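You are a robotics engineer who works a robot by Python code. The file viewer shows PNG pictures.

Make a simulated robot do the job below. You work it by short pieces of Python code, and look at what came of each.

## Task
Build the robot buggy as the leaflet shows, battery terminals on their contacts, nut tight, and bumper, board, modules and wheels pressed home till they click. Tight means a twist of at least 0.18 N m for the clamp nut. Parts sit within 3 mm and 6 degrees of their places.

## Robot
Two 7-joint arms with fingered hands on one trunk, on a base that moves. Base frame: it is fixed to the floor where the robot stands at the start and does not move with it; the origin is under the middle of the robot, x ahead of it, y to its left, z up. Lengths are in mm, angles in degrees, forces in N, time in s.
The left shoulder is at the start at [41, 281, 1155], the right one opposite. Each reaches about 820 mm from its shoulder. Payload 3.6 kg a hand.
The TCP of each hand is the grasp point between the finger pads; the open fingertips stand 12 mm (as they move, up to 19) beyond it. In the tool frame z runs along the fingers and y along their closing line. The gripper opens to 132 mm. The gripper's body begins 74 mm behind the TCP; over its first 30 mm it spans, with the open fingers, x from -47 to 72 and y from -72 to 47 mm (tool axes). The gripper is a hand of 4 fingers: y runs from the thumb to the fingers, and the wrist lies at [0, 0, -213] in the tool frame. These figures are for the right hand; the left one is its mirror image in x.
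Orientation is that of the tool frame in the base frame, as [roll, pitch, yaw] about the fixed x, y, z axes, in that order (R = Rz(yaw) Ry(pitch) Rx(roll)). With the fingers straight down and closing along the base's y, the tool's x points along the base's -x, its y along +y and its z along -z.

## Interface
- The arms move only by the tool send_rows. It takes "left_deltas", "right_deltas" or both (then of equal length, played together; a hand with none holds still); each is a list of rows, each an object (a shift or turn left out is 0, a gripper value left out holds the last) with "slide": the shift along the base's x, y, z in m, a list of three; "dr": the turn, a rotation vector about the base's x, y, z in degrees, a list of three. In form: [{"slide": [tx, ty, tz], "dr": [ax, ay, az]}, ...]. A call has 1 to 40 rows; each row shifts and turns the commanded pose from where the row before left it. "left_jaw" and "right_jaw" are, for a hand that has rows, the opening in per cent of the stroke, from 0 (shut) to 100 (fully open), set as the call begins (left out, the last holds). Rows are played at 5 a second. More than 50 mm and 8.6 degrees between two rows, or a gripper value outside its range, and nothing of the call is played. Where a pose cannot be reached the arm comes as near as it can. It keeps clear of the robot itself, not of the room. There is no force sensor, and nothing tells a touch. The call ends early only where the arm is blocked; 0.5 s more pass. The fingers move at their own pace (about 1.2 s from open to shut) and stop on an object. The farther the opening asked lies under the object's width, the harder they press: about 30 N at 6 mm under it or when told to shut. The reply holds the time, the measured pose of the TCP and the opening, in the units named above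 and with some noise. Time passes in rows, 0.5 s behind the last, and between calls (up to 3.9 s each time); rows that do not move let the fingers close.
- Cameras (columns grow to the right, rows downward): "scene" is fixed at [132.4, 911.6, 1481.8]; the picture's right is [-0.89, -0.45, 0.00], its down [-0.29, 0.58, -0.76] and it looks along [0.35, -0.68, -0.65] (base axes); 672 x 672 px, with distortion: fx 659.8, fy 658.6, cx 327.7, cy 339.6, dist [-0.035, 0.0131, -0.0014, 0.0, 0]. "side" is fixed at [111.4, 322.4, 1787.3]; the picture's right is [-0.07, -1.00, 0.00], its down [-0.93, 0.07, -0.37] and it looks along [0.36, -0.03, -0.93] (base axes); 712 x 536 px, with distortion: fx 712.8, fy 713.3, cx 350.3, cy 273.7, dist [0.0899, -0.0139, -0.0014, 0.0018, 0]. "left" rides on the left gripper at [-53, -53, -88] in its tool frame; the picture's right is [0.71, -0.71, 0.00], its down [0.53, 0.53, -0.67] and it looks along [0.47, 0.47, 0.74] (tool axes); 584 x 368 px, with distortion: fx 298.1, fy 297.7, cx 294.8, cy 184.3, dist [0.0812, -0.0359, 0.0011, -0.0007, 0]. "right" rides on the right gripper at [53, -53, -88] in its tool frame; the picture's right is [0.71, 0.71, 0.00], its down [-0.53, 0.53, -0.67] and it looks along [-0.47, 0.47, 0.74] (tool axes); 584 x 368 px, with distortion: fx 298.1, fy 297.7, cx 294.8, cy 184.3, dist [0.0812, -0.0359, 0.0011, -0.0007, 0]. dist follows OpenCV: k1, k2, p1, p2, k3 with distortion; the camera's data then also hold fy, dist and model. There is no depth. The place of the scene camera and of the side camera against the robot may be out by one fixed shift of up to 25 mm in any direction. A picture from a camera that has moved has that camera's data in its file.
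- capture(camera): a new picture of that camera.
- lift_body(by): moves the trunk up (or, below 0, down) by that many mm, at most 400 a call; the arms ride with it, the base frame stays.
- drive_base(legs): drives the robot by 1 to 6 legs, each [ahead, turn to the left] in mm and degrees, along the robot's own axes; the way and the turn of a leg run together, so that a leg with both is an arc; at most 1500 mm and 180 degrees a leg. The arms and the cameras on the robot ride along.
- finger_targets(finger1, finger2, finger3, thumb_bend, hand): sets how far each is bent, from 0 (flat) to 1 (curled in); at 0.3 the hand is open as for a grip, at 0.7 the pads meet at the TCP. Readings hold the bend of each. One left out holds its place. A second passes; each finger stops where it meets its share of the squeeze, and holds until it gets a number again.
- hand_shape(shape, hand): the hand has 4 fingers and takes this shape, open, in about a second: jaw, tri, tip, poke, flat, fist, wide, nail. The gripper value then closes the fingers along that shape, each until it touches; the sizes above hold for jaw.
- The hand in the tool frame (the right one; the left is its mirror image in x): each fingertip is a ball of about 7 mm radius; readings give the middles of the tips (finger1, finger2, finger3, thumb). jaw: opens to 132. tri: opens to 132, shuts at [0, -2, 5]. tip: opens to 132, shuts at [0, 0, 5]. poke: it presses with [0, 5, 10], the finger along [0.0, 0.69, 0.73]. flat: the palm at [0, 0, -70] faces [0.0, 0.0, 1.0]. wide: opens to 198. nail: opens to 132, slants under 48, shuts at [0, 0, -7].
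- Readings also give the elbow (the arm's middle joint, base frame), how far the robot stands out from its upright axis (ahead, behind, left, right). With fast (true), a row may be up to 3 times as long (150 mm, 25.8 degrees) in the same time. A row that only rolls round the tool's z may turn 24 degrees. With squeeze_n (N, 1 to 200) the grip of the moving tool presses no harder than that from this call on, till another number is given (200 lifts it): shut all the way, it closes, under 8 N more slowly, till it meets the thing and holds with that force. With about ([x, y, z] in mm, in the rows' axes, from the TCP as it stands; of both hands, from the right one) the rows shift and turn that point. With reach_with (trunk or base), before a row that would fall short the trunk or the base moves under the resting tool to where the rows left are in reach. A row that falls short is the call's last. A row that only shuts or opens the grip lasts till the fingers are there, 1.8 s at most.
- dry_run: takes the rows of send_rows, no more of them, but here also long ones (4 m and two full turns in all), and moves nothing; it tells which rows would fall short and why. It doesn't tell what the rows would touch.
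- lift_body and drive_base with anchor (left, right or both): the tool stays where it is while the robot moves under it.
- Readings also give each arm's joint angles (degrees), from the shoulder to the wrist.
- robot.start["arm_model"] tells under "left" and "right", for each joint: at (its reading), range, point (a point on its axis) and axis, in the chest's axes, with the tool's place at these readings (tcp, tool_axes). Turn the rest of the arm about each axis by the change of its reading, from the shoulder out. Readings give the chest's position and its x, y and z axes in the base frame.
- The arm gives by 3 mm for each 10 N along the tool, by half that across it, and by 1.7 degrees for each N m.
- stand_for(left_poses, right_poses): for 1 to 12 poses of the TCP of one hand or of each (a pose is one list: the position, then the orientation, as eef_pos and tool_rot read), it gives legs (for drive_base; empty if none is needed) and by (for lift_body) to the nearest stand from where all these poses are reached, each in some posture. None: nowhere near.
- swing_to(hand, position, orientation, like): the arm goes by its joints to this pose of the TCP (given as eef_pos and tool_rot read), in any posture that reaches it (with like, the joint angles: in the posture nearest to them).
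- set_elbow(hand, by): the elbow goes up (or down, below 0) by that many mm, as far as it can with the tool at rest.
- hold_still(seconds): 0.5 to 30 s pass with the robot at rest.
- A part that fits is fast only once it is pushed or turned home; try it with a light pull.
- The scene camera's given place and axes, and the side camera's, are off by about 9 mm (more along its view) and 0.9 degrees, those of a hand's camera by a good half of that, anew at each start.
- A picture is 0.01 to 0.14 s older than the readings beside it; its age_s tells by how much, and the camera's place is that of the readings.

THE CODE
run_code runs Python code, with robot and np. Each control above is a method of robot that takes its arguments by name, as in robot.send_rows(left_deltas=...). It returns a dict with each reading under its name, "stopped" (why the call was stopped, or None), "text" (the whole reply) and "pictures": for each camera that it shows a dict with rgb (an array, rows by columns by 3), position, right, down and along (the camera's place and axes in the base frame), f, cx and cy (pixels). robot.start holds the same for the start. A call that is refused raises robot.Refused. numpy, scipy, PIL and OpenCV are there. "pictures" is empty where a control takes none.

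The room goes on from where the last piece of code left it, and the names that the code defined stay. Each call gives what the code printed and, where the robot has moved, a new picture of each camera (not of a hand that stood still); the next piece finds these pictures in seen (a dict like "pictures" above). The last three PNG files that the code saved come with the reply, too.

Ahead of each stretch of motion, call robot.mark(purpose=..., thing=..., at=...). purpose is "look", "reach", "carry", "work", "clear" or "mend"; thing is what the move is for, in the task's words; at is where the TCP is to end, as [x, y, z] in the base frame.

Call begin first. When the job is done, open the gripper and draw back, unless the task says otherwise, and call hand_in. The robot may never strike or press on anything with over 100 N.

Request:
begin()

```text
The code runs in /workdir/runs/start0.
clock: 0.0
left_eef_pos: [311.1, 377.9, 1096.1]
left_tool_rot: [179.9, 0.1, -180.0]
left_opening: 131.9
left_shape: jaw
left_bend: [0.3, 0.3, 0.3, 0.3]
left_fingertips: [[-72.8, -0.4, 4.9], [0.2, 73.3, 4.8], [72.4, 0.4, 4.9], [0.2, -73.0, 4.3]]
left_joint angles: [47.9, 89.5, -12.8, 125.6, -67.0, 111.7, -35.5]
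left_elbow: [135.9, 574.8, 1194.8]
right_eef_pos: [349.0, 57.7, 1076.6]
right_tool_rot: [-180.0, -0.1, -179.9]
right_opening: 132.1
right_shape: jaw
right_bend: [0.3, 0.3, 0.3, 0.3]
right_fingertips: [[71.9, -0.5, 4.9], [-0.2, 71.5, 4.9], [-71.9, -0.5, 5.5], [0.3, -73.3, 5.2]]
right_joint angles: [92.0, 9.0, -47.7, 89.6, 87.5, -115.2, 7.0]
right_elbow: [348.2, -206.4, 1165.6]
trunk travel left (down, up): [-425.0, 251.0]
robot x, y, heading: [-1.1, -1.8, 0.3]
stands out: [430.0, 250.0, 645.0, 350.0]
chest position: [7.6, 0.1, 1148.2]
chest axes: [[0.9996, 0.0, -0.0294], [0.0, 1.0, -0.0001], [0.0294, 0.0001, 0.9996]]
at 0 s; pictures: scene, right, left, side
```

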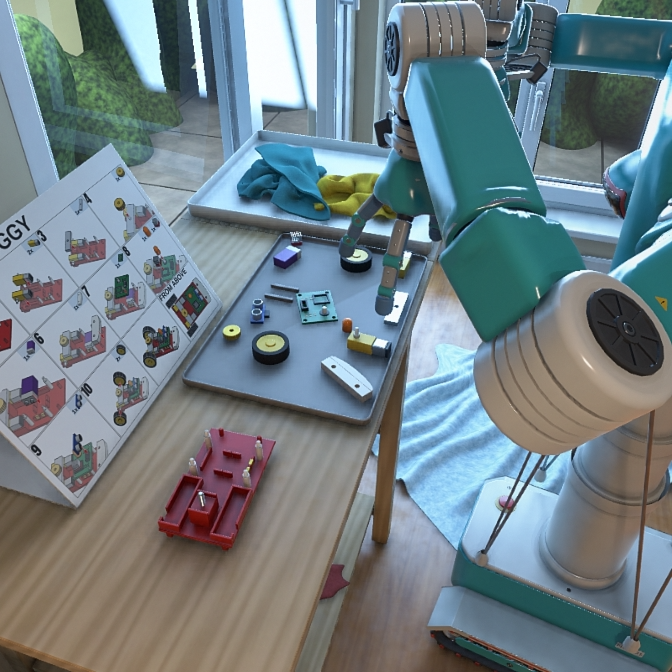

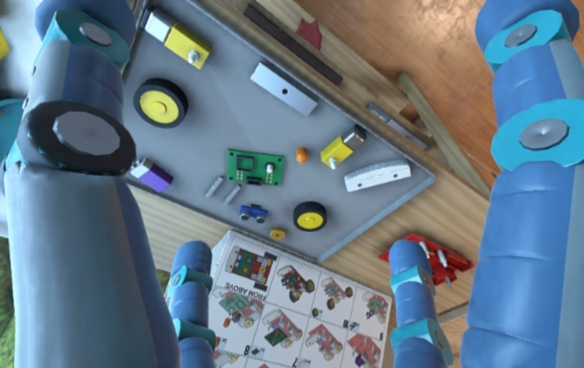

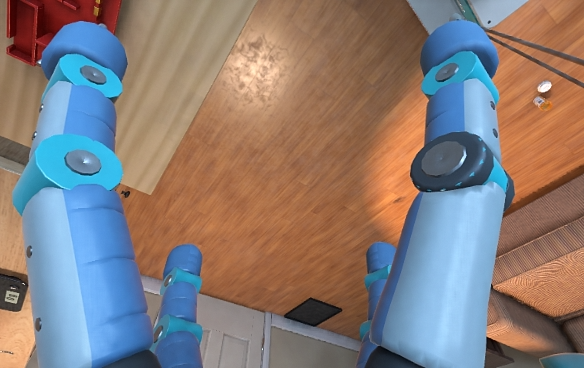

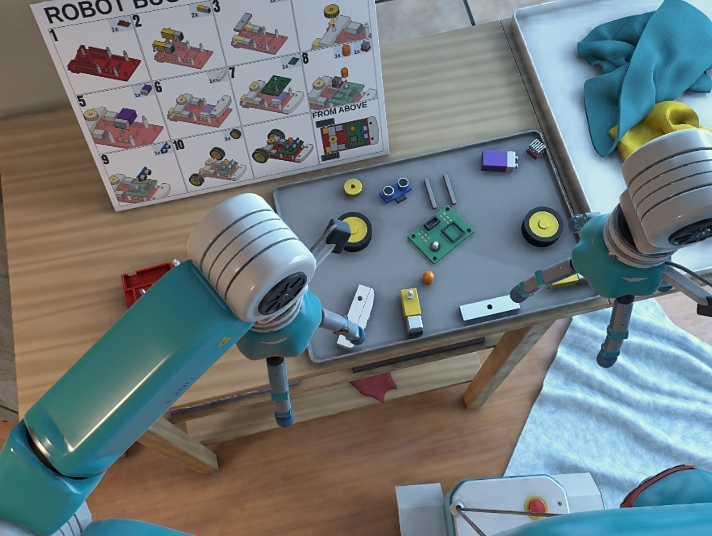

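```python
import numpy as np, cv2, os
from PIL import Image
print(os.getcwd(), os.listdir('.'))
st=robot.start
print(st.keys())
for k,v in st['pictures'].items():
    print(k,{a:(b if a!='rgb' else b.shape) for a,b in v.items()})
print(st['arm_model'])
def crop(p,x0,y0,x1,y1,s,name):
    im=Image.fromarray(p['rgb'] if isinstance(p,dict) else p).crop((x0,y0,x1,y1))
    im=im.resize((int((x1-x0)*s),int((y1-y0)*s)),Image.LANCZOS); im.save(name); return im
P=st['pictures']
crop(P['side'],30,0,400,220,4,'a.png')
crop(P['scene'],0,130,240,520,4,'b.png')
crop(P['right'],200,220,400,368,6,'c.png')
```

```text
/workdir/runs/start0 ['now.json', '.link', '.new', '.mark', '.shown', 'printed.txt', 'pics']
dict_keys(['stopped', 'text', 'clock', 'left_eef_pos', 'left_tool_rot', 'left_opening', 'left_shape', 'left_bend', 'left_fingertips', 'left_joint angles', 'left_elbow', 'right_eef_pos', 'right_tool_rot', 'right_opening', 'right_shape', 'right_bend', 'right_fingertips', 'right_joint angles', 'right_elbow', 'trunk travel left (down, up)', 'robot x, y, heading', 'stands out', 'chest position', 'chest axes', 'pictures', 'arm_model'])
scene {'position': array([ 132.4,  911.6, 1481.8]), 'right': array([-0.8912, -0.4535,  0.    ]), 'down': array([-0.2929,  0.5756, -0.7635]), 'along': array([ 0.3463, -0.6805, -0.6458]), 'f': 659.8, 'cx': 327.7, 'cy': 339.6, 'fy': 658.6, 'dist': array([-0.035 ,  0.0131, -0.0014,  0.    ,  0.    ]), 'model': 'radial', 'age_s': 0.093, 'rgb': (672, 672, 3)}
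right {'position': array([ 296.4,    4.1, 1164. ]), 'right': array([-0.7086,  0.7056,  0.    ]), 'down': array([0.5251, 0.5274, 0.6679]), 'along': array([ 0.4713,  0.4733, -0.7442]), 'f': 298.1, 'cx': 294.8, 'cy': 184.3, 'fy': 297.7, 'dist': array([ 0.0812, -0.0359,  0.0011, -0.0007,  0.    ]), 'model': 'radial', 'age_s': 0.039, 'rgb': (368, 584, 3)}
left {'position': array([ 365.7,  324.8, 1184.6]), 'right': array([-7.076e-01, -7.066e-01, -3.000e-04]), 'down': array([-0.5249,  0.5253,  0.6697]), 'along': array([-0.4731,  0.474 , -0.7426]), 'f': 298.1, 'cx': 294.8, 'cy': 184.3, 'fy': 297.7, 'dist': array([ 0.0812, -0.0359,  0.0011, -0.0007,  0.    ]), 'model': 'radial', 'age_s': 0.056, 'rgb': (368, 584, 3)}
side {'position': array([ 111.4,  322.4, 1787.3]), 'right': array([-0.0724, -0.9974,  0.    ]), 'down': array([-0.9284,  0.0674, -0.3654]), 'along': array([ 0.3644, -0.0265, -0.9309]), 'f': 712.8, 'cx': 350.3, 'cy': 273.7, 'fy': 713.3, 'dist': array([ 0.0899, -0.0139, -0.0014,  0.0018,  0.    ]), 'model': 'radial', 'age_s': 0.068, 'rgb': (536, 712, 3)}
{'left': {'at': [47.9, 89.48, -12.84, 125.59, -67.0, 111.71, -35.45], 'range': [[-66.0, 170.0], [-23.0, 147.0], [-147.0, 147.0], [2.0, 144.0], [-164.0, 164.0], [-115.0, 115.0], [-172.0, 172.0]], 'point': [[19.1, 214.5, 1.5], [34.0, 280.6, 7.8], [55.1, 371.4, 16.0], [128.0, 576.4, 50.6], [195.7, 525.7, 97.3], [299.1, 377.4, 172.7], [300.7, 377.4, 117.8]], 'axis': [[0.0002, -0.9553, -0.2956], [0.6699, -0.2193, 0.7093], [-0.2257, -0.9703, -0.0869], [0.5407, -0.0506, -0.8397], [-0.5277, 0.757, -0.3854], [0.8143, 0.58, 0.0242], [-0.0295, -0.0002, 0.9996]], 'slides': [False, False, False, False, False, False, False], 'tcp': [305.4, 377.5, -40.1], 'tool_axes': [[-0.9996, 0.0001, -0.0295], [0.0001, 1.0, 0.0002], [0.0295, 0.0002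, -0.9996]]}, 'right': {'at': [92.0, 9.03, -47.71, 89.62, 87.46, -115.2, 6.96], 'range': [[-66.0, 170.0], [-23.0, 147.0], [-147.0, 147.0], [2.0, 144.0], [-164.0, 164.0], [-115.0, 115.0], [-172.0, 172.0]], 'point': [[19.1, -214.7, 1.5], [39.1, -276.5, 21.4], [131.7, -262.9, 20.6], [344.0, -204.9, 31.1], [361.7, -118.1, 69.7], [337.8, 57.8, 152.4], [339.4, 57.8, 97.5]], 'axis': [[-0.0002, -0.9554, 0.2955], [0.0356, -0.2953, -0.9548], [0.9893, 0.1457, -0.0082], [0.0689, -0.4169, 0.9064], [-0.1221, 0.8982, 0.4224], [0.9922, 0.1212, 0.0292], [0.0294, 0.0, -0.9996]], 'slides': [False, False, False, False, False, False, False], 'tcp': [344.0, 57.8, -60.4], 'tool_axes': [[-0.9996, 0.0, -0.0294], [0.0, 1.0, 0.0], [0.0294, 0.0, -0.9996]]}}
at 0 s; pictures: a.png, b.png, c.png
```

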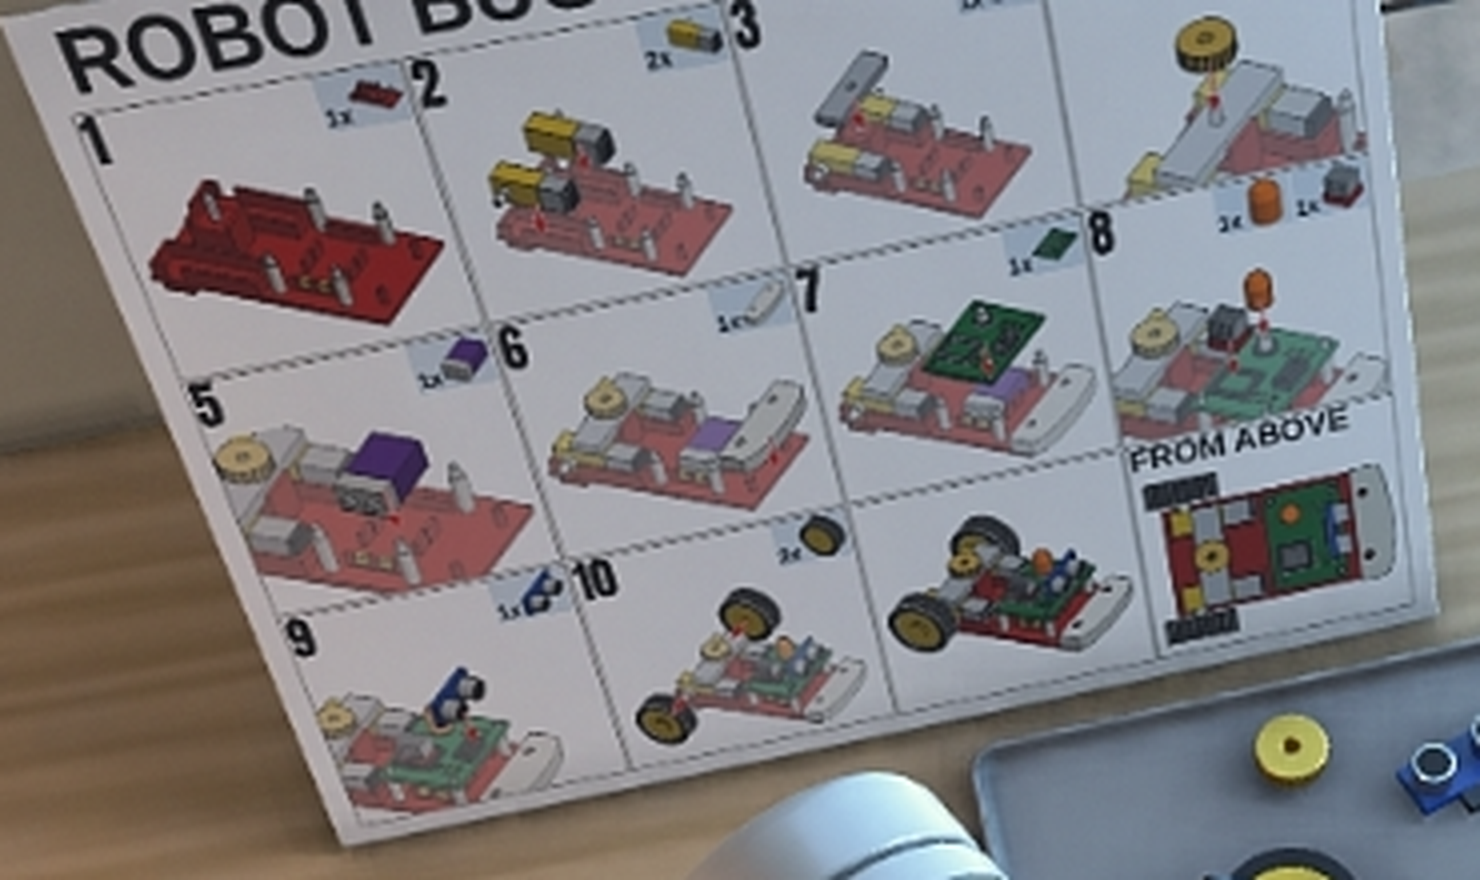

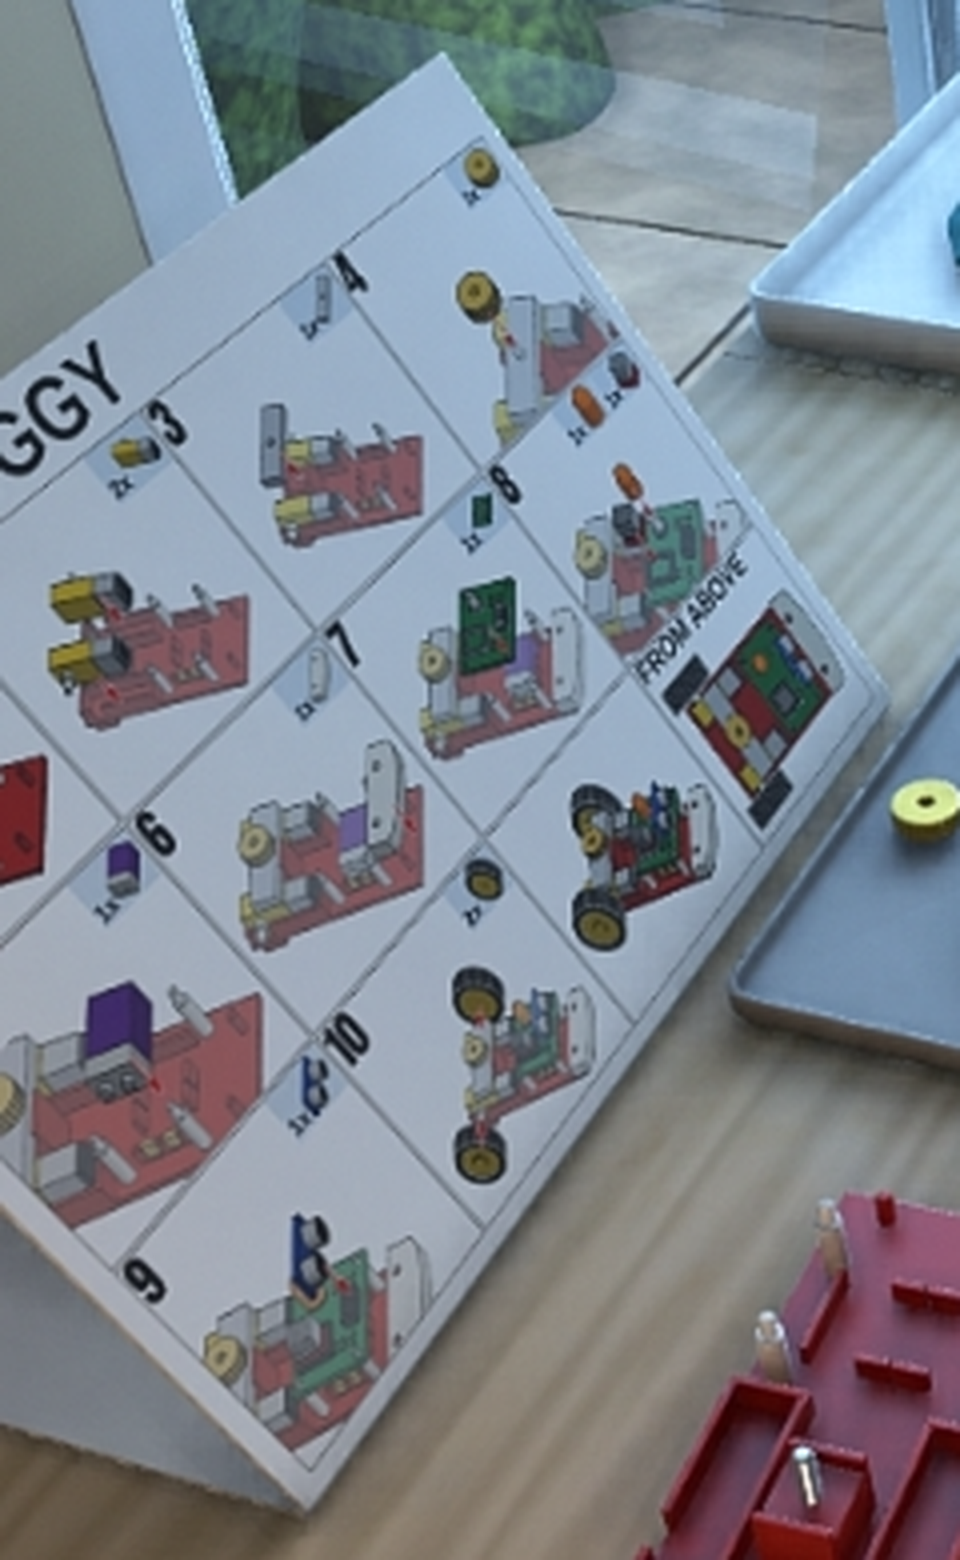

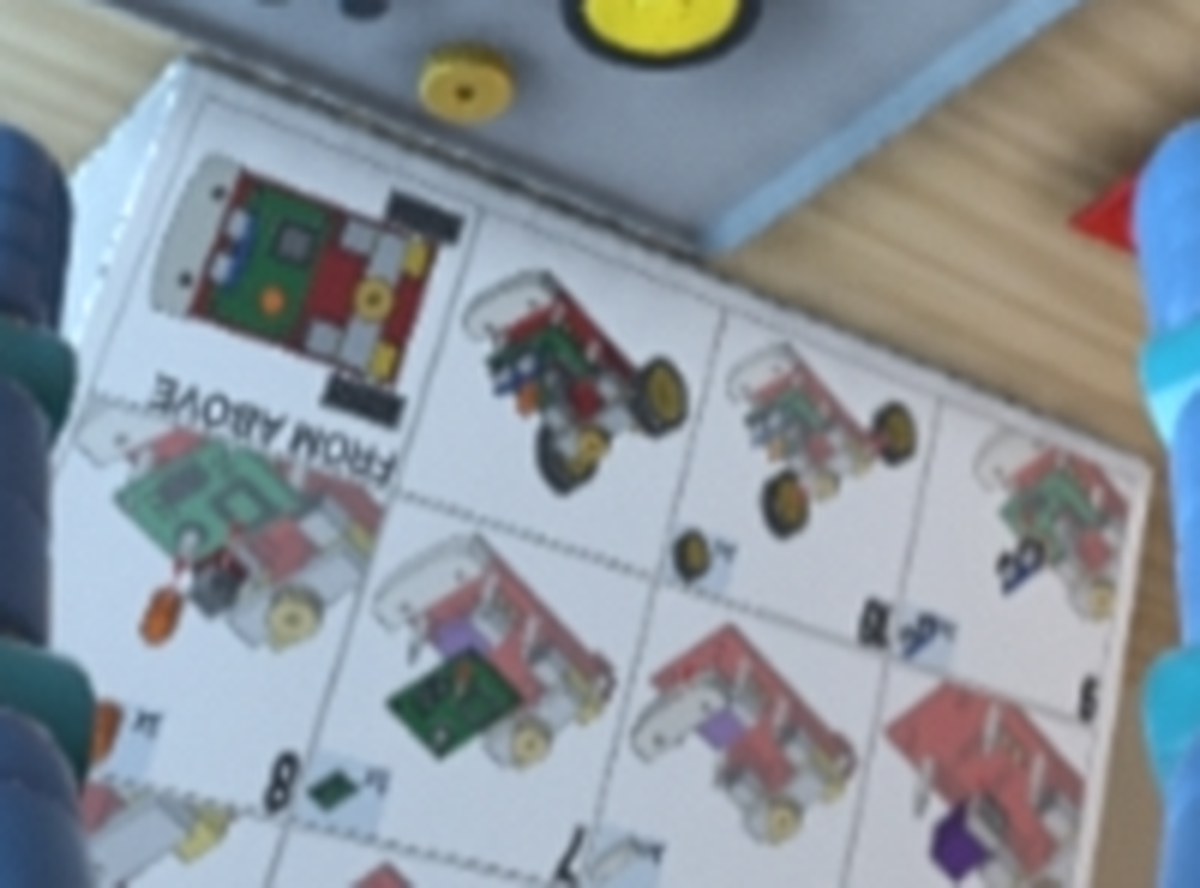

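```python
def cap(cam,n=1):
    ims=[]
    for i in range(n):
        r=robot.capture(camera=cam); p=r['pictures'][cam]; ims.append(p['rgb'].astype(np.float32))
    p=dict(p); p['rgb']=np.clip(np.mean(ims,0)+.5,0,255).astype(np.uint8); p['r']={k:v for k,v in r.items() if k!='pictures'}
    return p
S0={c:cap(c,6) for c in ['scene','side','right','left']}
print(S0['side']['r']['text'])
crop(S0['side'],260,110,620,380,4,'a.png')
crop(S0['scene'],140,410,300,570,7,'b.png')
crop(S0['scene'],170,215,440,435,5,'c.png')
```

```text
taken
at 0 s; pictures: a.png, b.png, c.png
```

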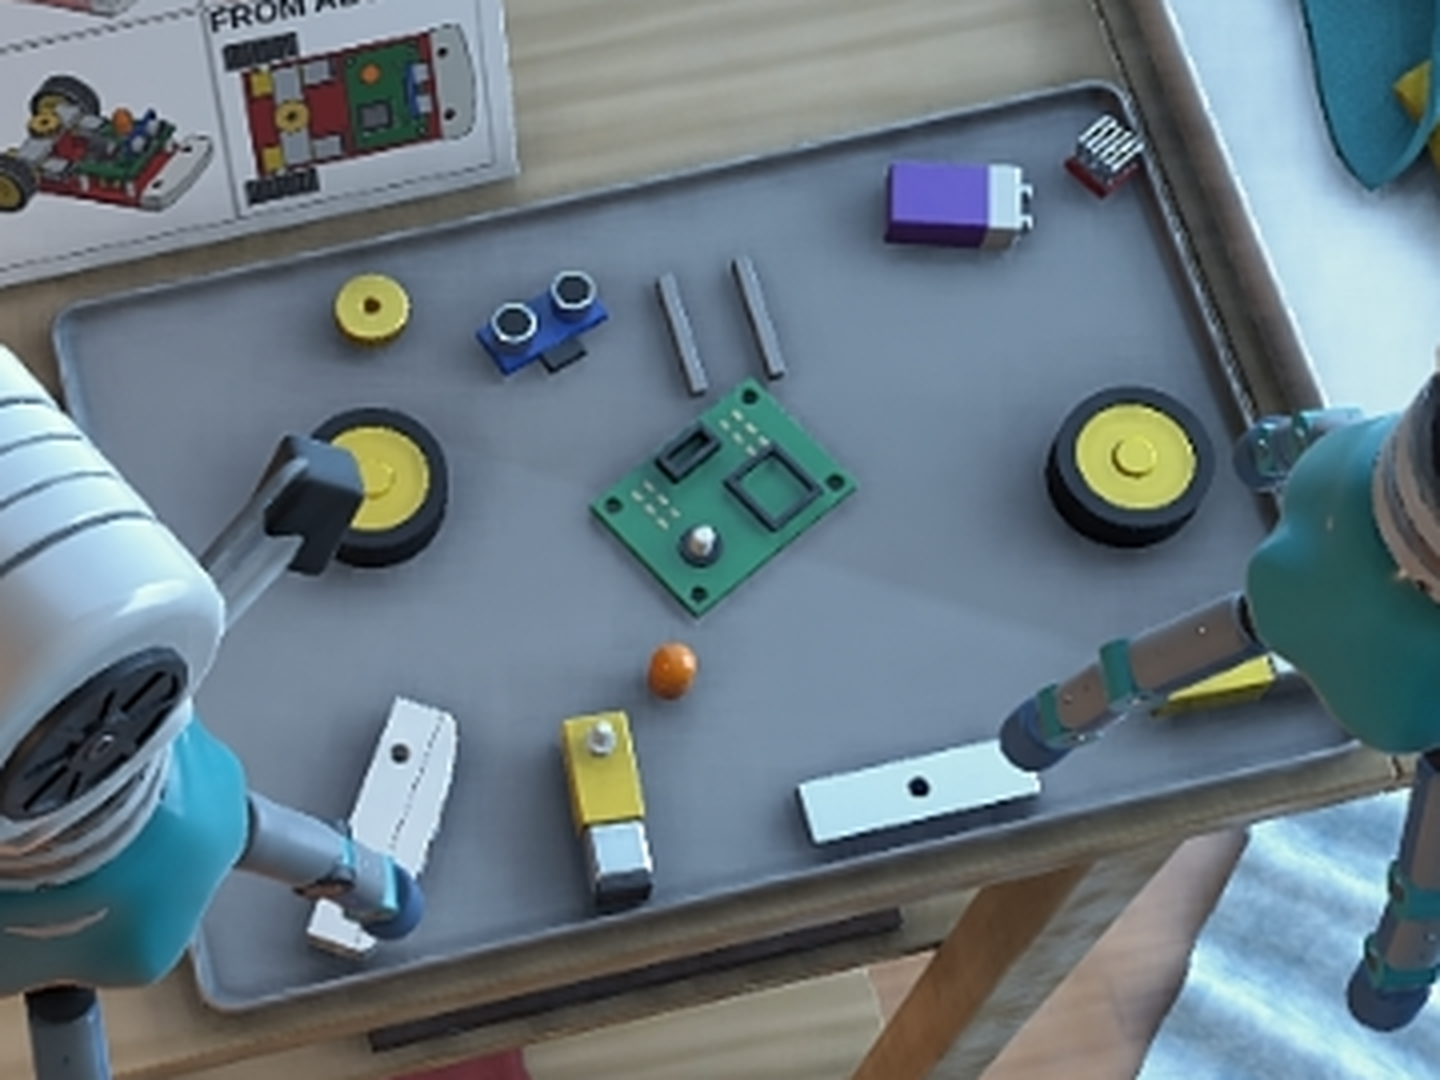

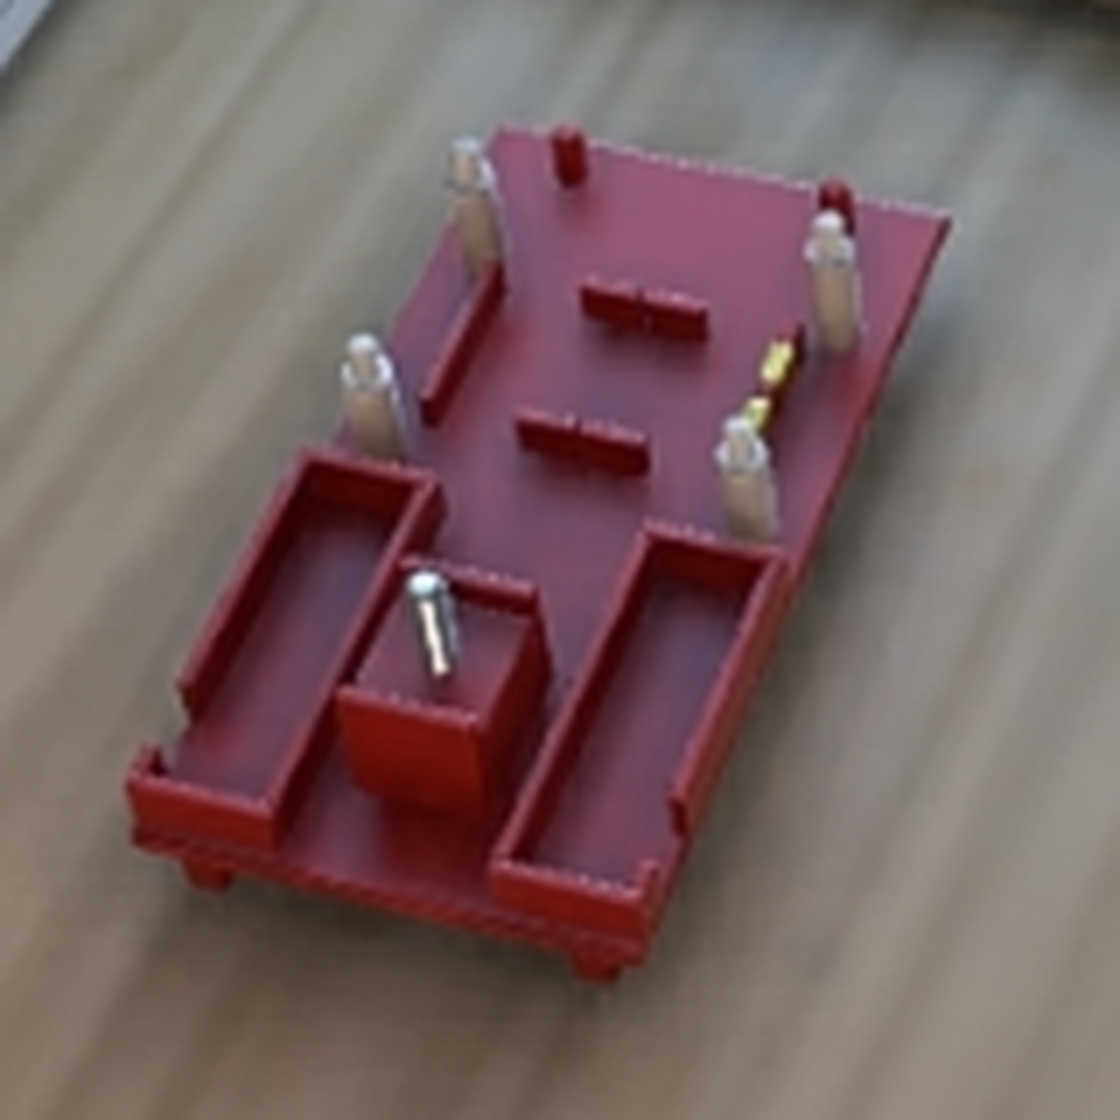

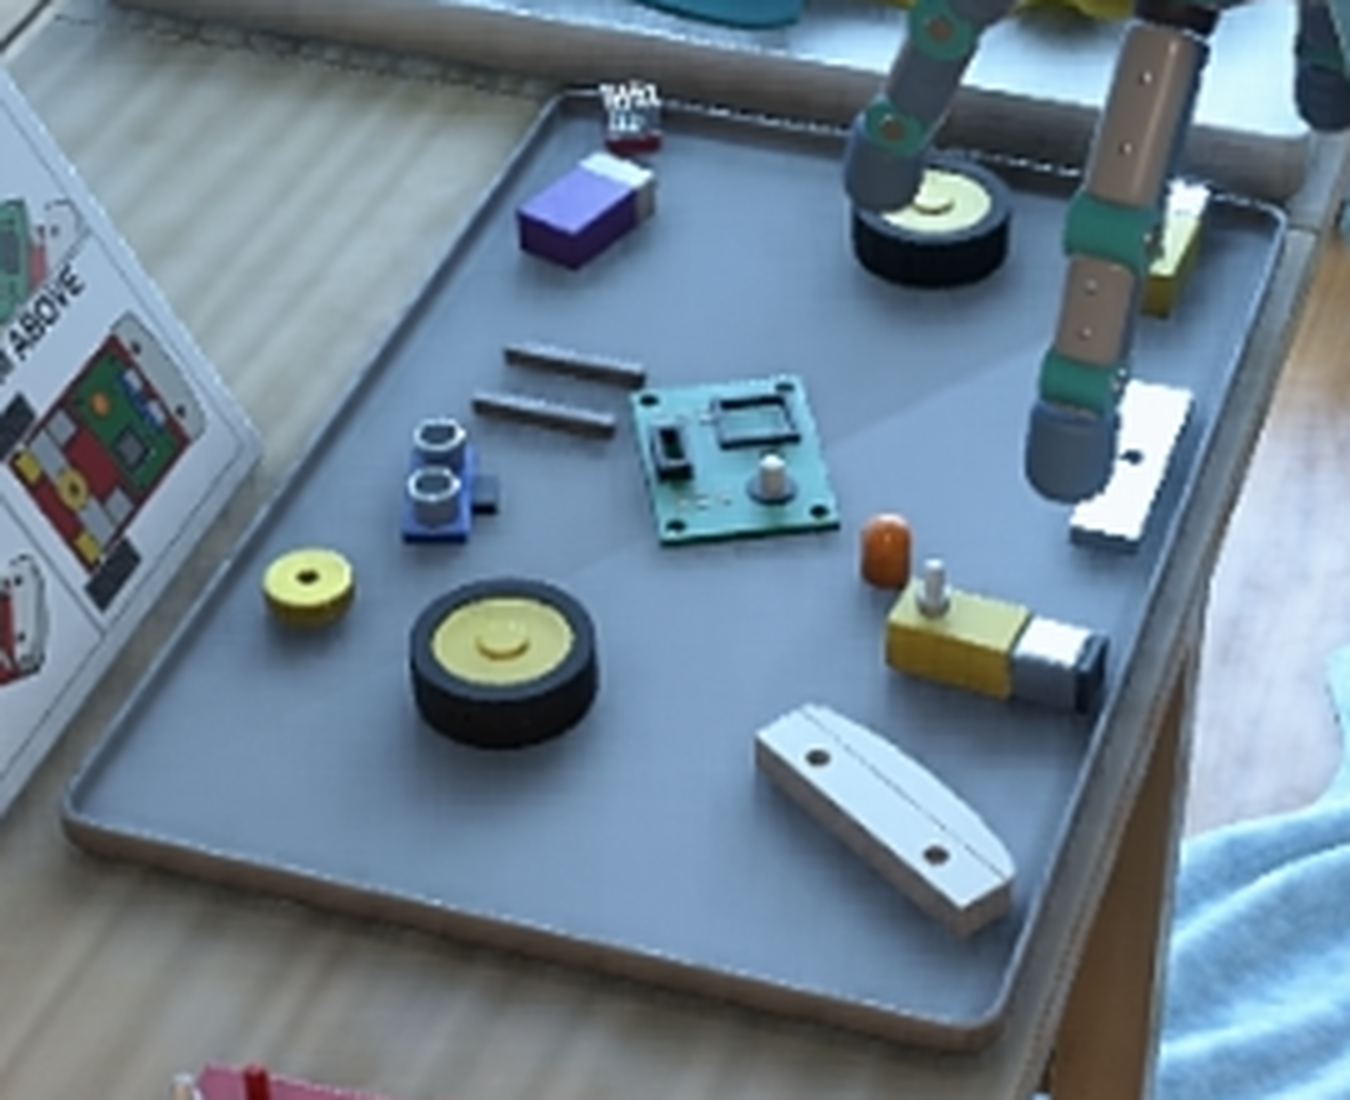

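```python
crop(S0['right'],110,0,480,300,4,'a.png')
crop(S0['left'],0,0,200,200,5,'b.png')
crop(S0['side'],540,120,712,390,4,'c.png')
print(os.listdir('pics')[:20], os.cpu_count())
```

```text
['001_scene.png', '014_right.json', '001_right.png', '012_side.png', '025_left.png', '015_right.json', '016_right.json', '011_side.png', '024_left.png', '010_side.png', '009_side.png', '000_scene.png', '000_left.json', '006_scene.png', '018_right.png', '001_right.json', '015_right.png', '000_left.png', '002_scene.png', '007_scene.png'] 2
at 0 s; pictures: a.png, b.png, c.png
```

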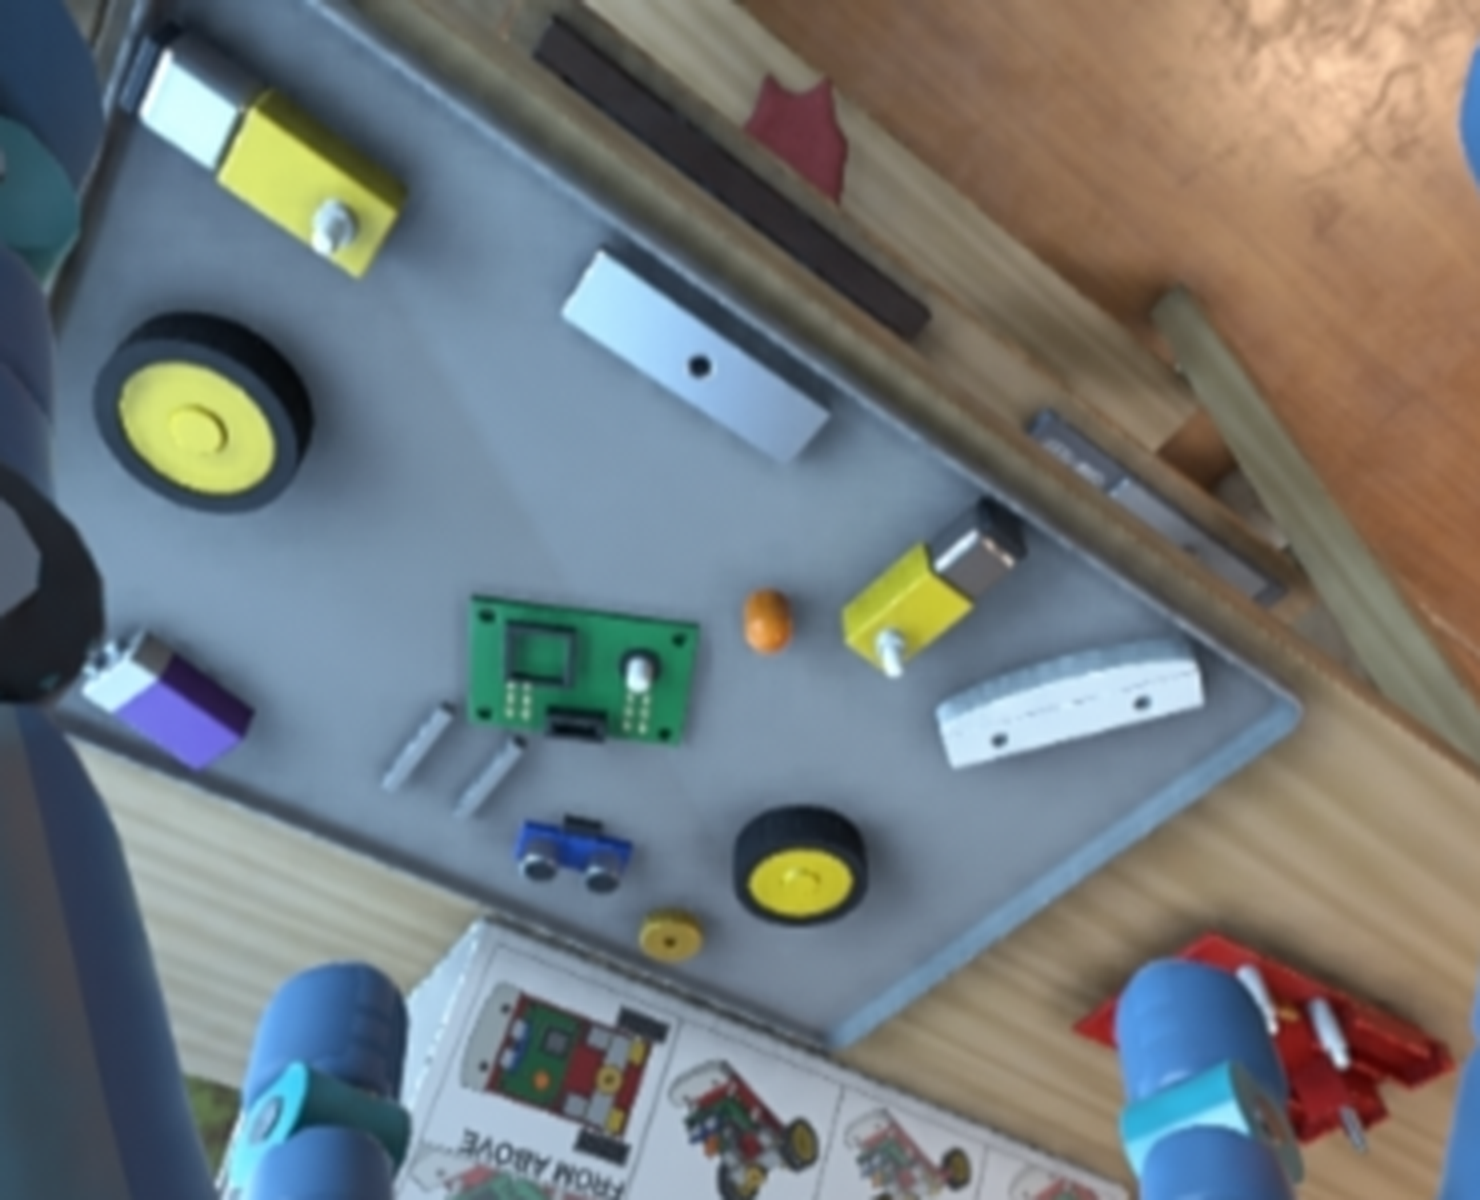

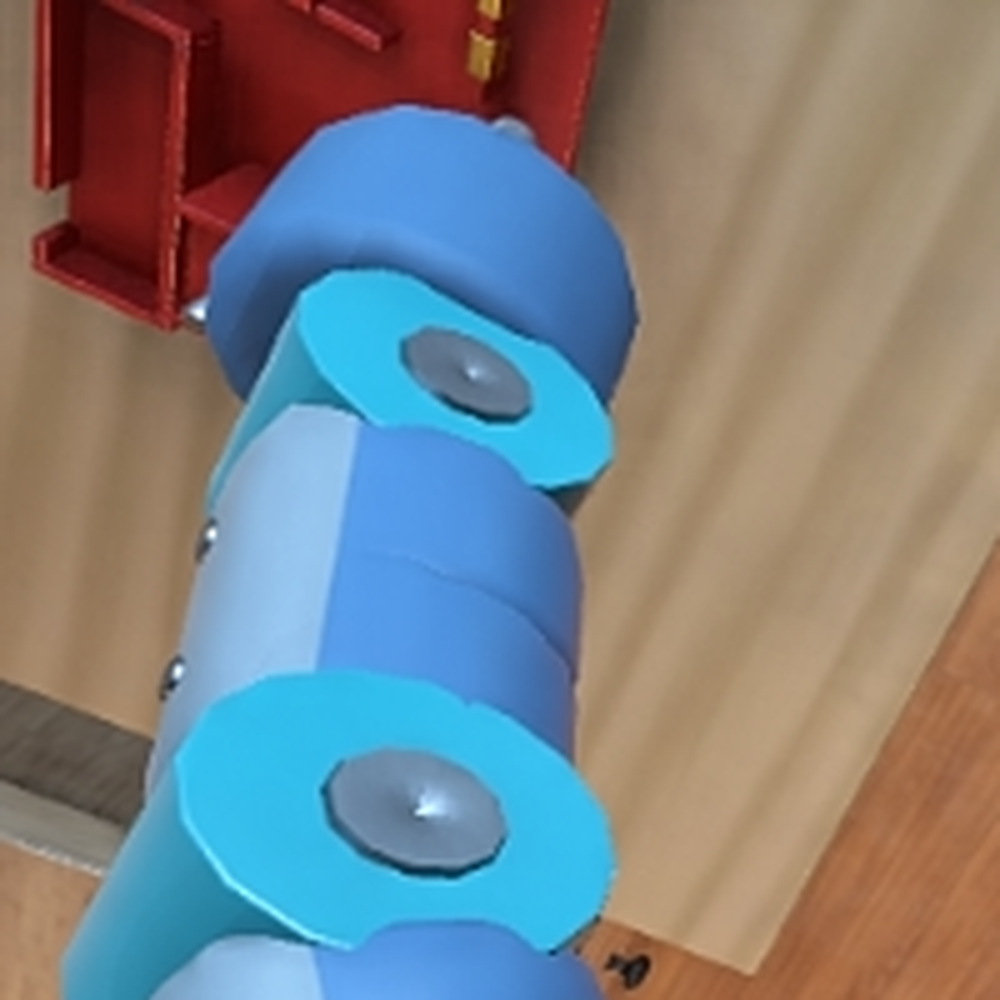

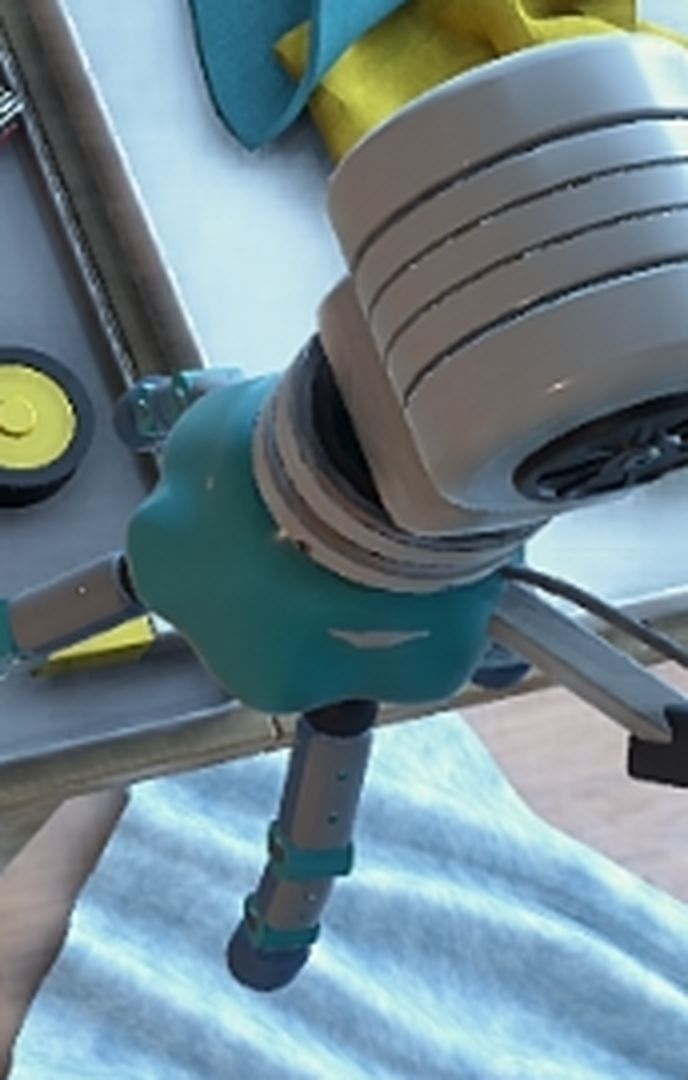

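```python
lib=r'''
import numpy as np, cv2, os, pickle, time
from PIL import Image, ImageDraw
from scipy.spatial.transform import Rotation as Rot
from scipy.optimize import least_squares
np.set_printoptions(precision=2,suppress=True,linewidth=160)
A=np.array
def rv(v): return Rot.from_rotvec(np.radians(v)).as_matrix()
def rpy(a): return Rot.from_euler('xyz',a,degrees=True).as_matrix()
def torpy(R): return Rot.from_matrix(R).as_euler('xyz',degrees=True)
def torv(R): return np.degrees(Rot.from_matrix(R).as_rotvec())
def Rx(a): return rv([a,0,0])
def Ry(a): return rv([0,a,0])
def Rz(a): return rv([0,0,a])
def unit(v): v=np.asarray(v,float); return v/np.linalg.norm(v)
def T(R=None,p=None):
    M=np.eye(4)
    if R is not None: M[:3,:3]=R
    if p is not None: M[:3,3]=p
    return M
def inv(M): return np.linalg.inv(M)
def tf(M,X): X=np.asarray(X,float); return X@M[:3,:3].T+M[:3,3]
def D6(d): return T(rv(d[3:6]),d[:3])
def ortho(R):
    u,s,vt=np.linalg.svd(R); return u@vt
def nomT(p): return T(ortho(np.stack([p['right'],p['down'],p['along']],1)),p['position'])
def camT(p,cal=None):
    if 'Tfix' in p and cal is None: return p['Tfix']
    c=(cal or CAL)[p['cam']]
    return nomT(p)@D6(c)
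def projT(Tc,p,X):
    X=np.atleast_2d(np.asarray(X,float)); q=(X-Tc[:3,3])@Tc[:3,:3]
    x=q[:,0]/q[:,2]; y=q[:,1]/q[:,2]; k1,k2,p1,p2,k3=p['dist']; r2=np.minimum(x*x+y*y,2.5)
    f=1+k1*r2+k2*r2*r2+k3*r2**3
    xd=x*f+2*p1*x*y+p2*(r2+2*x*x); yd=y*f+p1*(r2+2*y*y)+2*p2*x*y
    return np.stack([p['f']*xd+p['cx'],p['fy']*yd+p['cy']],1)
def proj(p,X): return projT(camT(p),p,X)
def ray(p,uv,Tc=None):
    if Tc is None: Tc=camT(p)
    K=A([[p['f'],0,p['cx']],[0,p['fy'],p['cy']],[0,0,1]])
    n=cv2.undistortPointsIter(A(uv,float).reshape(-1,1,2),K,A(p['dist'],float),None,None,(3,50,1e-9)).reshape(-1,2)
    d=np.c_[n,np.ones(len(n))]@Tc[:3,:3].T
    return Tc[:3,3],d/np.linalg.norm(d,axis=1,keepdims=True)
def onz(p,uv,z):
    o,d=ray(p,uv); return (o+d*((z-o[2])/d[:,2])[:,None]).squeeze()
def tri(obs):
    M=np.zeros((3,3)); b=np.zeros(3)
    for p,uv in obs:
        o,d=ray(p,uv); d=d[0]; Q=np.eye(3)-np.outer(d,d); M+=Q; b+=Q@o
    X=np.linalg.solve(M,b)
    r=least_squares(lambda X:np.concatenate([proj(p,X)[0]-uv for p,uv in obs]),X)
    return r.x,r.fun
def cz(x0,y0,s):
    return lambda X,Y: A([x0+X/s-.5,y0+Y/s-.5])
def crop(p,x0,y0,x1,y1,s,name=None,gamma=1.0):
    a=p['rgb'] if isinstance(p,dict) else p
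    if gamma!=1: a=(255*(a/255.)**gamma).astype(np.uint8)
    im=Image.fromarray(a).crop((x0,y0,x1,y1))
    im=im.resize((int((x1-x0)*s),int((y1-y0)*s)),Image.BICUBIC)
    if name: im.save(name)
    return im
def cap(cam,n=4):
    ims=[];ps=[]
    for i in range(n):
        r=robot.capture(camera=cam); p=r['pictures'][cam]; ims.append(p['rgb'].astype(np.float32)); ps.append(p)
    p=dict(p); p['rgb']=np.clip(np.mean(ims,0)+.5,0,255).astype(np.uint8); p['cam']=cam
    for k in ['position','right','down','along']: p[k]=np.mean([q[k] for q in ps],0)
    p['sd']=np.std([q['position'] for q in ps],0)
    return p
'''
open('/workdir/lib.py','w').write(lib); exec(lib)
print(S0['right']['r'])
S0={c:cap(c,8) for c in ['scene','side','right','left']}
for c in S0: print(c,S0[c]['position'],S0[c]['sd'])
CAL={c:np.zeros(6) for c in S0}
V={'sc0':S0['scene'],'si0':S0['side'],'r0':S0['right'],'l0':S0['left']}
a=cz(260,110,4); c=cz(170,215,5); r=cz(110,0,4); b=cz(140,410,7)
OBS={
'nut':{'si0':a(371,305),'sc0':c(308,577),'r0':r(670,941)},
'w1':{'si0':a(376,479),'sc0':c(503,637),'r0':r(800,882)},
'w2':{'si0':a(1135,455),'sc0':c(932,198),'r0':r(196,433)},
'bA':{'si0':a(749,396),'sc0':c(648,400),'r0':r(484,713)},
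'bB':{'si0':a(834,482),'sc0':c(784,386),'r0':r(487,615)},
'bC':{'si0':a(699,594),'sc0':c(821,511),'r0':r(679,638)},
'bD':{'si0':a(613,504),'sc0':c(675,525),'r0':r(665,733)},
'bump1':{'si0':a(399,753),'sc0':c(818,757),'r0':r(999,740)},
'bump2':{'sc0':c(936,854),'r0':r(1142,703)},
'bar':{'si0':a(919,787),'sc0':c(1132,456),'r0':r(699,366)},
'm1s':{'si0':a(601,735),'sc0':c(934,566),'r0':r(895,668)},
'can1':{'si0':a(513,322),'sc0':c(434,485),'r0':r(602,880)},
'can2':{'si0':a(573,289),'sc0':c(440,435),'r0':r(538,869)},
'stud':{'sc0':b(426,584),'r0':r(1360,1143)},
'chFR':{'sc0':b(950,215),'r0':r(1210,933)},
'chFL':{'sc0':b(500,130),'r0':r(1075,1025)},
}
for k,o in OBS.items():
    X,e=tri([(V[v],uv) for v,uv in o.items()]); print(k,X,e)
```

```text
{'stopped': None, 'text': 'taken', 'taken': ''}
scene [ 132.4  911.6 1481.8] [0. 0. 0.]
side [ 111.4  322.4 1787.3] [0. 0. 0.]
right [ 296.4    4.1 1164. ] [0. 0. 0.]
left [ 365.7  324.8 1184.6] [0. 0. 0.]
nut [621.55 280.31 834.05] [ 1.41  2.7  -0.38  1.88 -2.27  3.73]
w1 [547.07 284.62 841.93] [ 0.99  2.16  0.44  1.86 -2.34  3.49]
w2 [533.27  11.89 842.87] [-0.23  3.74  0.58  2.06 -2.99  2.98]
bA [576.54 143.2  826.63] [ 0.63  2.96  0.2   1.9  -2.63  3.32]
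bB [538.71 116.34 827.11] [ 0.69  3.11  0.54  2.06 -2.73  3.46]
bC [498.11 170.45 827.27] [ 1.    2.96  0.39  1.67 -2.41  3.36]
bD [536.25 197.97 827.  ] [ 0.88  2.92  0.37  1.83 -2.66  3.58]
bump1 [442.83 283.37 836.27] [ 1.6   2.26  0.32  1.62 -1.78  3.35]
bump2 [393.68 302.43 836.34] [ 2.06  1.19 -1.51  1.82]
bar [417.08 103.56 832.52] [ 0.64  3.23  1.45  1.37 -2.59  3.1 ]
m1s [437.51 214.33 858.23] [ 1.42  1.72  1.14  2.12 -1.79  3.22]
can1 [607.3  228.62 838.98] [ 1.16  3.07 -0.29  1.99 -2.61  3.8 ]
can2 [619.56 205.24 839.11] [ 0.98  2.96 -0.33  1.87 -2.48  3.47]
stud [463.57 572.83 870.93] [ 1.6   1.3  -2.12  2.64]
chFR [446.66 439.06 832.98] [ 1.47  1.06 -1.53  1.88]
chFL [531.89 459.45 831.85] [ 1.95  1.82 -2.4   3.02]
at 0 s; pictures: none, as the robot has not moved
```

```python
lib2=r'''
CAMS=['scene','side','right','left']
SIG={'scene':[16,16,18,.6,.6,.6],'side':[16,16,18,.6,.6,.6],'right':[3,3,4,.35,.35,.35],'left':[3,3,4,.35,.35,.35]}
def BA(OBS,known={},verbose=True,vs=(.35,.08)):
    from scipy.sparse import lil_matrix
    keys=[k for k in OBS if len(OBS[k])>=2 or k in known]
    X0=[known[k][0] if k in known else tri([(V[v],uv) for v,uv in OBS[k].items()])[0] for k in keys]
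    hv=sorted({v for k in keys for v in OBS[k] if V[v]['cam'] in('left','right')})
    x0=np.concatenate([CAL[c] for c in CAMS]+[np.zeros(6*len(hv))]+X0); n0=24+6*len(hv)
    NT={v:nomT(V[v]) for k in keys for v in OBS[k]}
    byv={v:[(i,OBS[k][v]) for i,k in enumerate(keys) if v in OBS[k]] for v in NT}
    def Ts(x):
        cal={c:x[6*i:6*i+6] for i,c in enumerate(CAMS)}; out={}
        for v in NT:
            M=NT[v]@D6(cal[V[v]['cam']])
            if v in hv: j=24+6*hv.index(v); M=M@D6(x[j:j+6])
            out[v]=M
        return cal,out
    def f(x):
        cal,TT=Ts(x); X=x[n0:].reshape(-1,3); e=[]
        for v,l in byv.items():
            e.append(((projT(TT[v],V[v],X[[i for i,_ in l]])-A([u for _,u in l]))/.35).ravel())
        for c in CAMS: e.append(cal[c]/SIG[c])
        e.append((x[24:n0].reshape(-1,6)/([vs[0]]*3+[vs[1]]*3)).ravel())
        for i,k in enumerate(keys):
            if k in known: e.append((X[i]-known[k][0])/known[k][1])
        return np.concatenate(e)
    r=least_squares(f,x0,loss='soft_l1',f_scale=2,x_scale='jac'); cal,TT=Ts(r.x); X=r.x[n0:].reshape(-1,3)
    C=np.linalg.inv(r.jac.T@r.jac); sd=np.sqrt(np.diag(C))
    for i,c in enumerate(CAMS):
        CAL[c]=cal[c].copy()
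        if verbose: print(c,cal[c],'+-',sd[6*i:6*i+6])
    for v in hv: V[v]['Tfix']=TT[v]
    PT={k:X[i] for i,k in enumerate(keys)}
    if verbose:
        for i,k in enumerate(keys): print(k,PT[k],'sd',sd[n0+3*i:n0+3*i+3],'err',np.round([np.linalg.norm(projT(TT[v],V[v],PT[k])[0]-uv) for v,uv in OBS[k].items()],1))
    return PT
def toolT(r,h): return T(rpy(r[h+'_tool_rot']),r[h+'_eef_pos'])
def show(p,box,s,name,pts=(),lines=(),gamma=1.0,grid=0):
    x0,y0,x1,y1=box; im=crop(p,x0,y0,x1,y1,s,None,gamma); d=ImageDraw.Draw(im)
    m=lambda uv:((uv[0]+.5-x0)*s,(uv[1]+.5-y0)*s)
    for L in lines:
        col=(0,255,0)
        if isinstance(L,tuple): L,col=L
        uv=proj(p,L); d.line([m(u) for u in uv],fill=col,width=1)
    for X in pts:
        u,v=m(proj(p,X)[0]); d.line([(u-5,v),(u+5,v)],fill=(255,0,255)); d.line([(u,v-5),(u,v+5)],fill=(255,0,255))
    if name: im.save(name)
    return im
def circ(c,n,r,N=32):
    n=unit(n); a=unit(np.cross(n,[1,.13,.21])); b=np.cross(n,a); t=np.linspace(0,2*np.pi,N+1)
    return A(c)+r*(np.outer(np.cos(t),a)+np.outer(np.sin(t),b))
def ball(p,c,r): return circ(c,A(c)-camT(p)[:3,3],r)
def join(ims,name,vert=False):
    W=max(i.width for i in ims) if vert else sum(i.width for i in ims); H=sum(i.height for i in ims) if vert else max(i.height for i in ims)
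    o=Image.new('RGB',(W,H)); k=0
    for i in ims:
        o.paste(i,(0,k) if vert else (k,0)); k+=i.height if vert else i.width
    o.save(name)
'''
open('/workdir/lib.py','a').write(lib2); exec(lib2)
PT=BA(OBS)
tips=np.vstack([tf(toolT(st,h),st[h+'_fingertips']) for h in ['left','right']])
show(V['si0'],(220,200,660,450),3,'a.png',lines=[ball(V['si0'],t,7) for t in tips])
show(V['r0'],(0,0,584,368),2,'b.png',lines=[ball(V['r0'],t,7) for t in tips[4:]])
show(V['l0'],(0,0,584,368),2,'c.png',lines=[ball(V['l0'],t,7) for t in tips[:4]])
```

```text
scene [ 0.21 12.09  1.    0.26  0.12  0.03] +- [ 7.31  8.53 13.54  0.39  0.36  0.36]
side [-2.94 -5.02  8.43 -0.71  0.16  0.12] +- [ 8.58  8.05 10.37  0.46  0.41  0.29]
right [-0.11  0.09 -0.99 -0.32  0.08 -0.07] +- [2.96 2.95 3.88 0.34 0.31 0.28]
left [-0.  0. -0. -0.  0. -0.] +- [3.   3.   4.   0.35 0.35 0.35]
nut [616.9  282.36 831.61] sd [6.56 5.54 7.33] err [0.1 0.1 0.1]
w1 [543.2  286.95 839.1 ] sd [5.62 5.51 7.07] err [0.5 0.4 0.2]
w2 [530.45  13.85 841.3 ] sd [5.56 3.97 7.42] err [0.1 0.1 0.1]
bA [572.68 145.36 824.53] sd [5.99 4.35 7.41] err [0.2 0.  0.1]
bB [535.45 118.53 824.73] sd [5.54 4.16 7.39] err [0.2 0.2 0.2]
bC [495.13 172.8  824.24] sd [5.06 4.45 7.24] err [0.2 0.2 0. ]
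bD [532.74 200.25 824.26] sd [5.49 4.7  7.28] err [0.2 0.1 0.3]
bump1 [439.86 286.09 832.75] sd [4.58 5.46 6.99] err [0.2 0.3 0.1]
bump2 [392.24 307.42 832.89] sd [4.26 5.72 6.93] err [0.1 0.1]
bar [415.35 105.88 828.44] sd [4.29 3.98 7.21] err [0.3 0.2 0.3]
m1s [435.1  216.99 854.8 ] sd [4.43 4.74 6.68] err [0.8 0.4 0.3]
can1 [602.9  230.74 836.75] sd [6.35 5.01 7.23] err [0.3 0.2 0.2]
can2 [615.05 207.33 837.1 ] sd [6.51 4.83 7.26] err [0.1 0.2 0.2]
stud [459.33 578.52 869.37] sd [5.24 9.08 7.03] err [0.  0.1]
chFR [443.83 444.45 830.53] sd [4.87 7.36 7.2 ] err [0.4 0.5]
chFL [528.5  464.44 829.95] sd [5.73 7.64 7.39] err [0.4 0.7]
at 0 s; pictures: a.png, b.png, c.png
```

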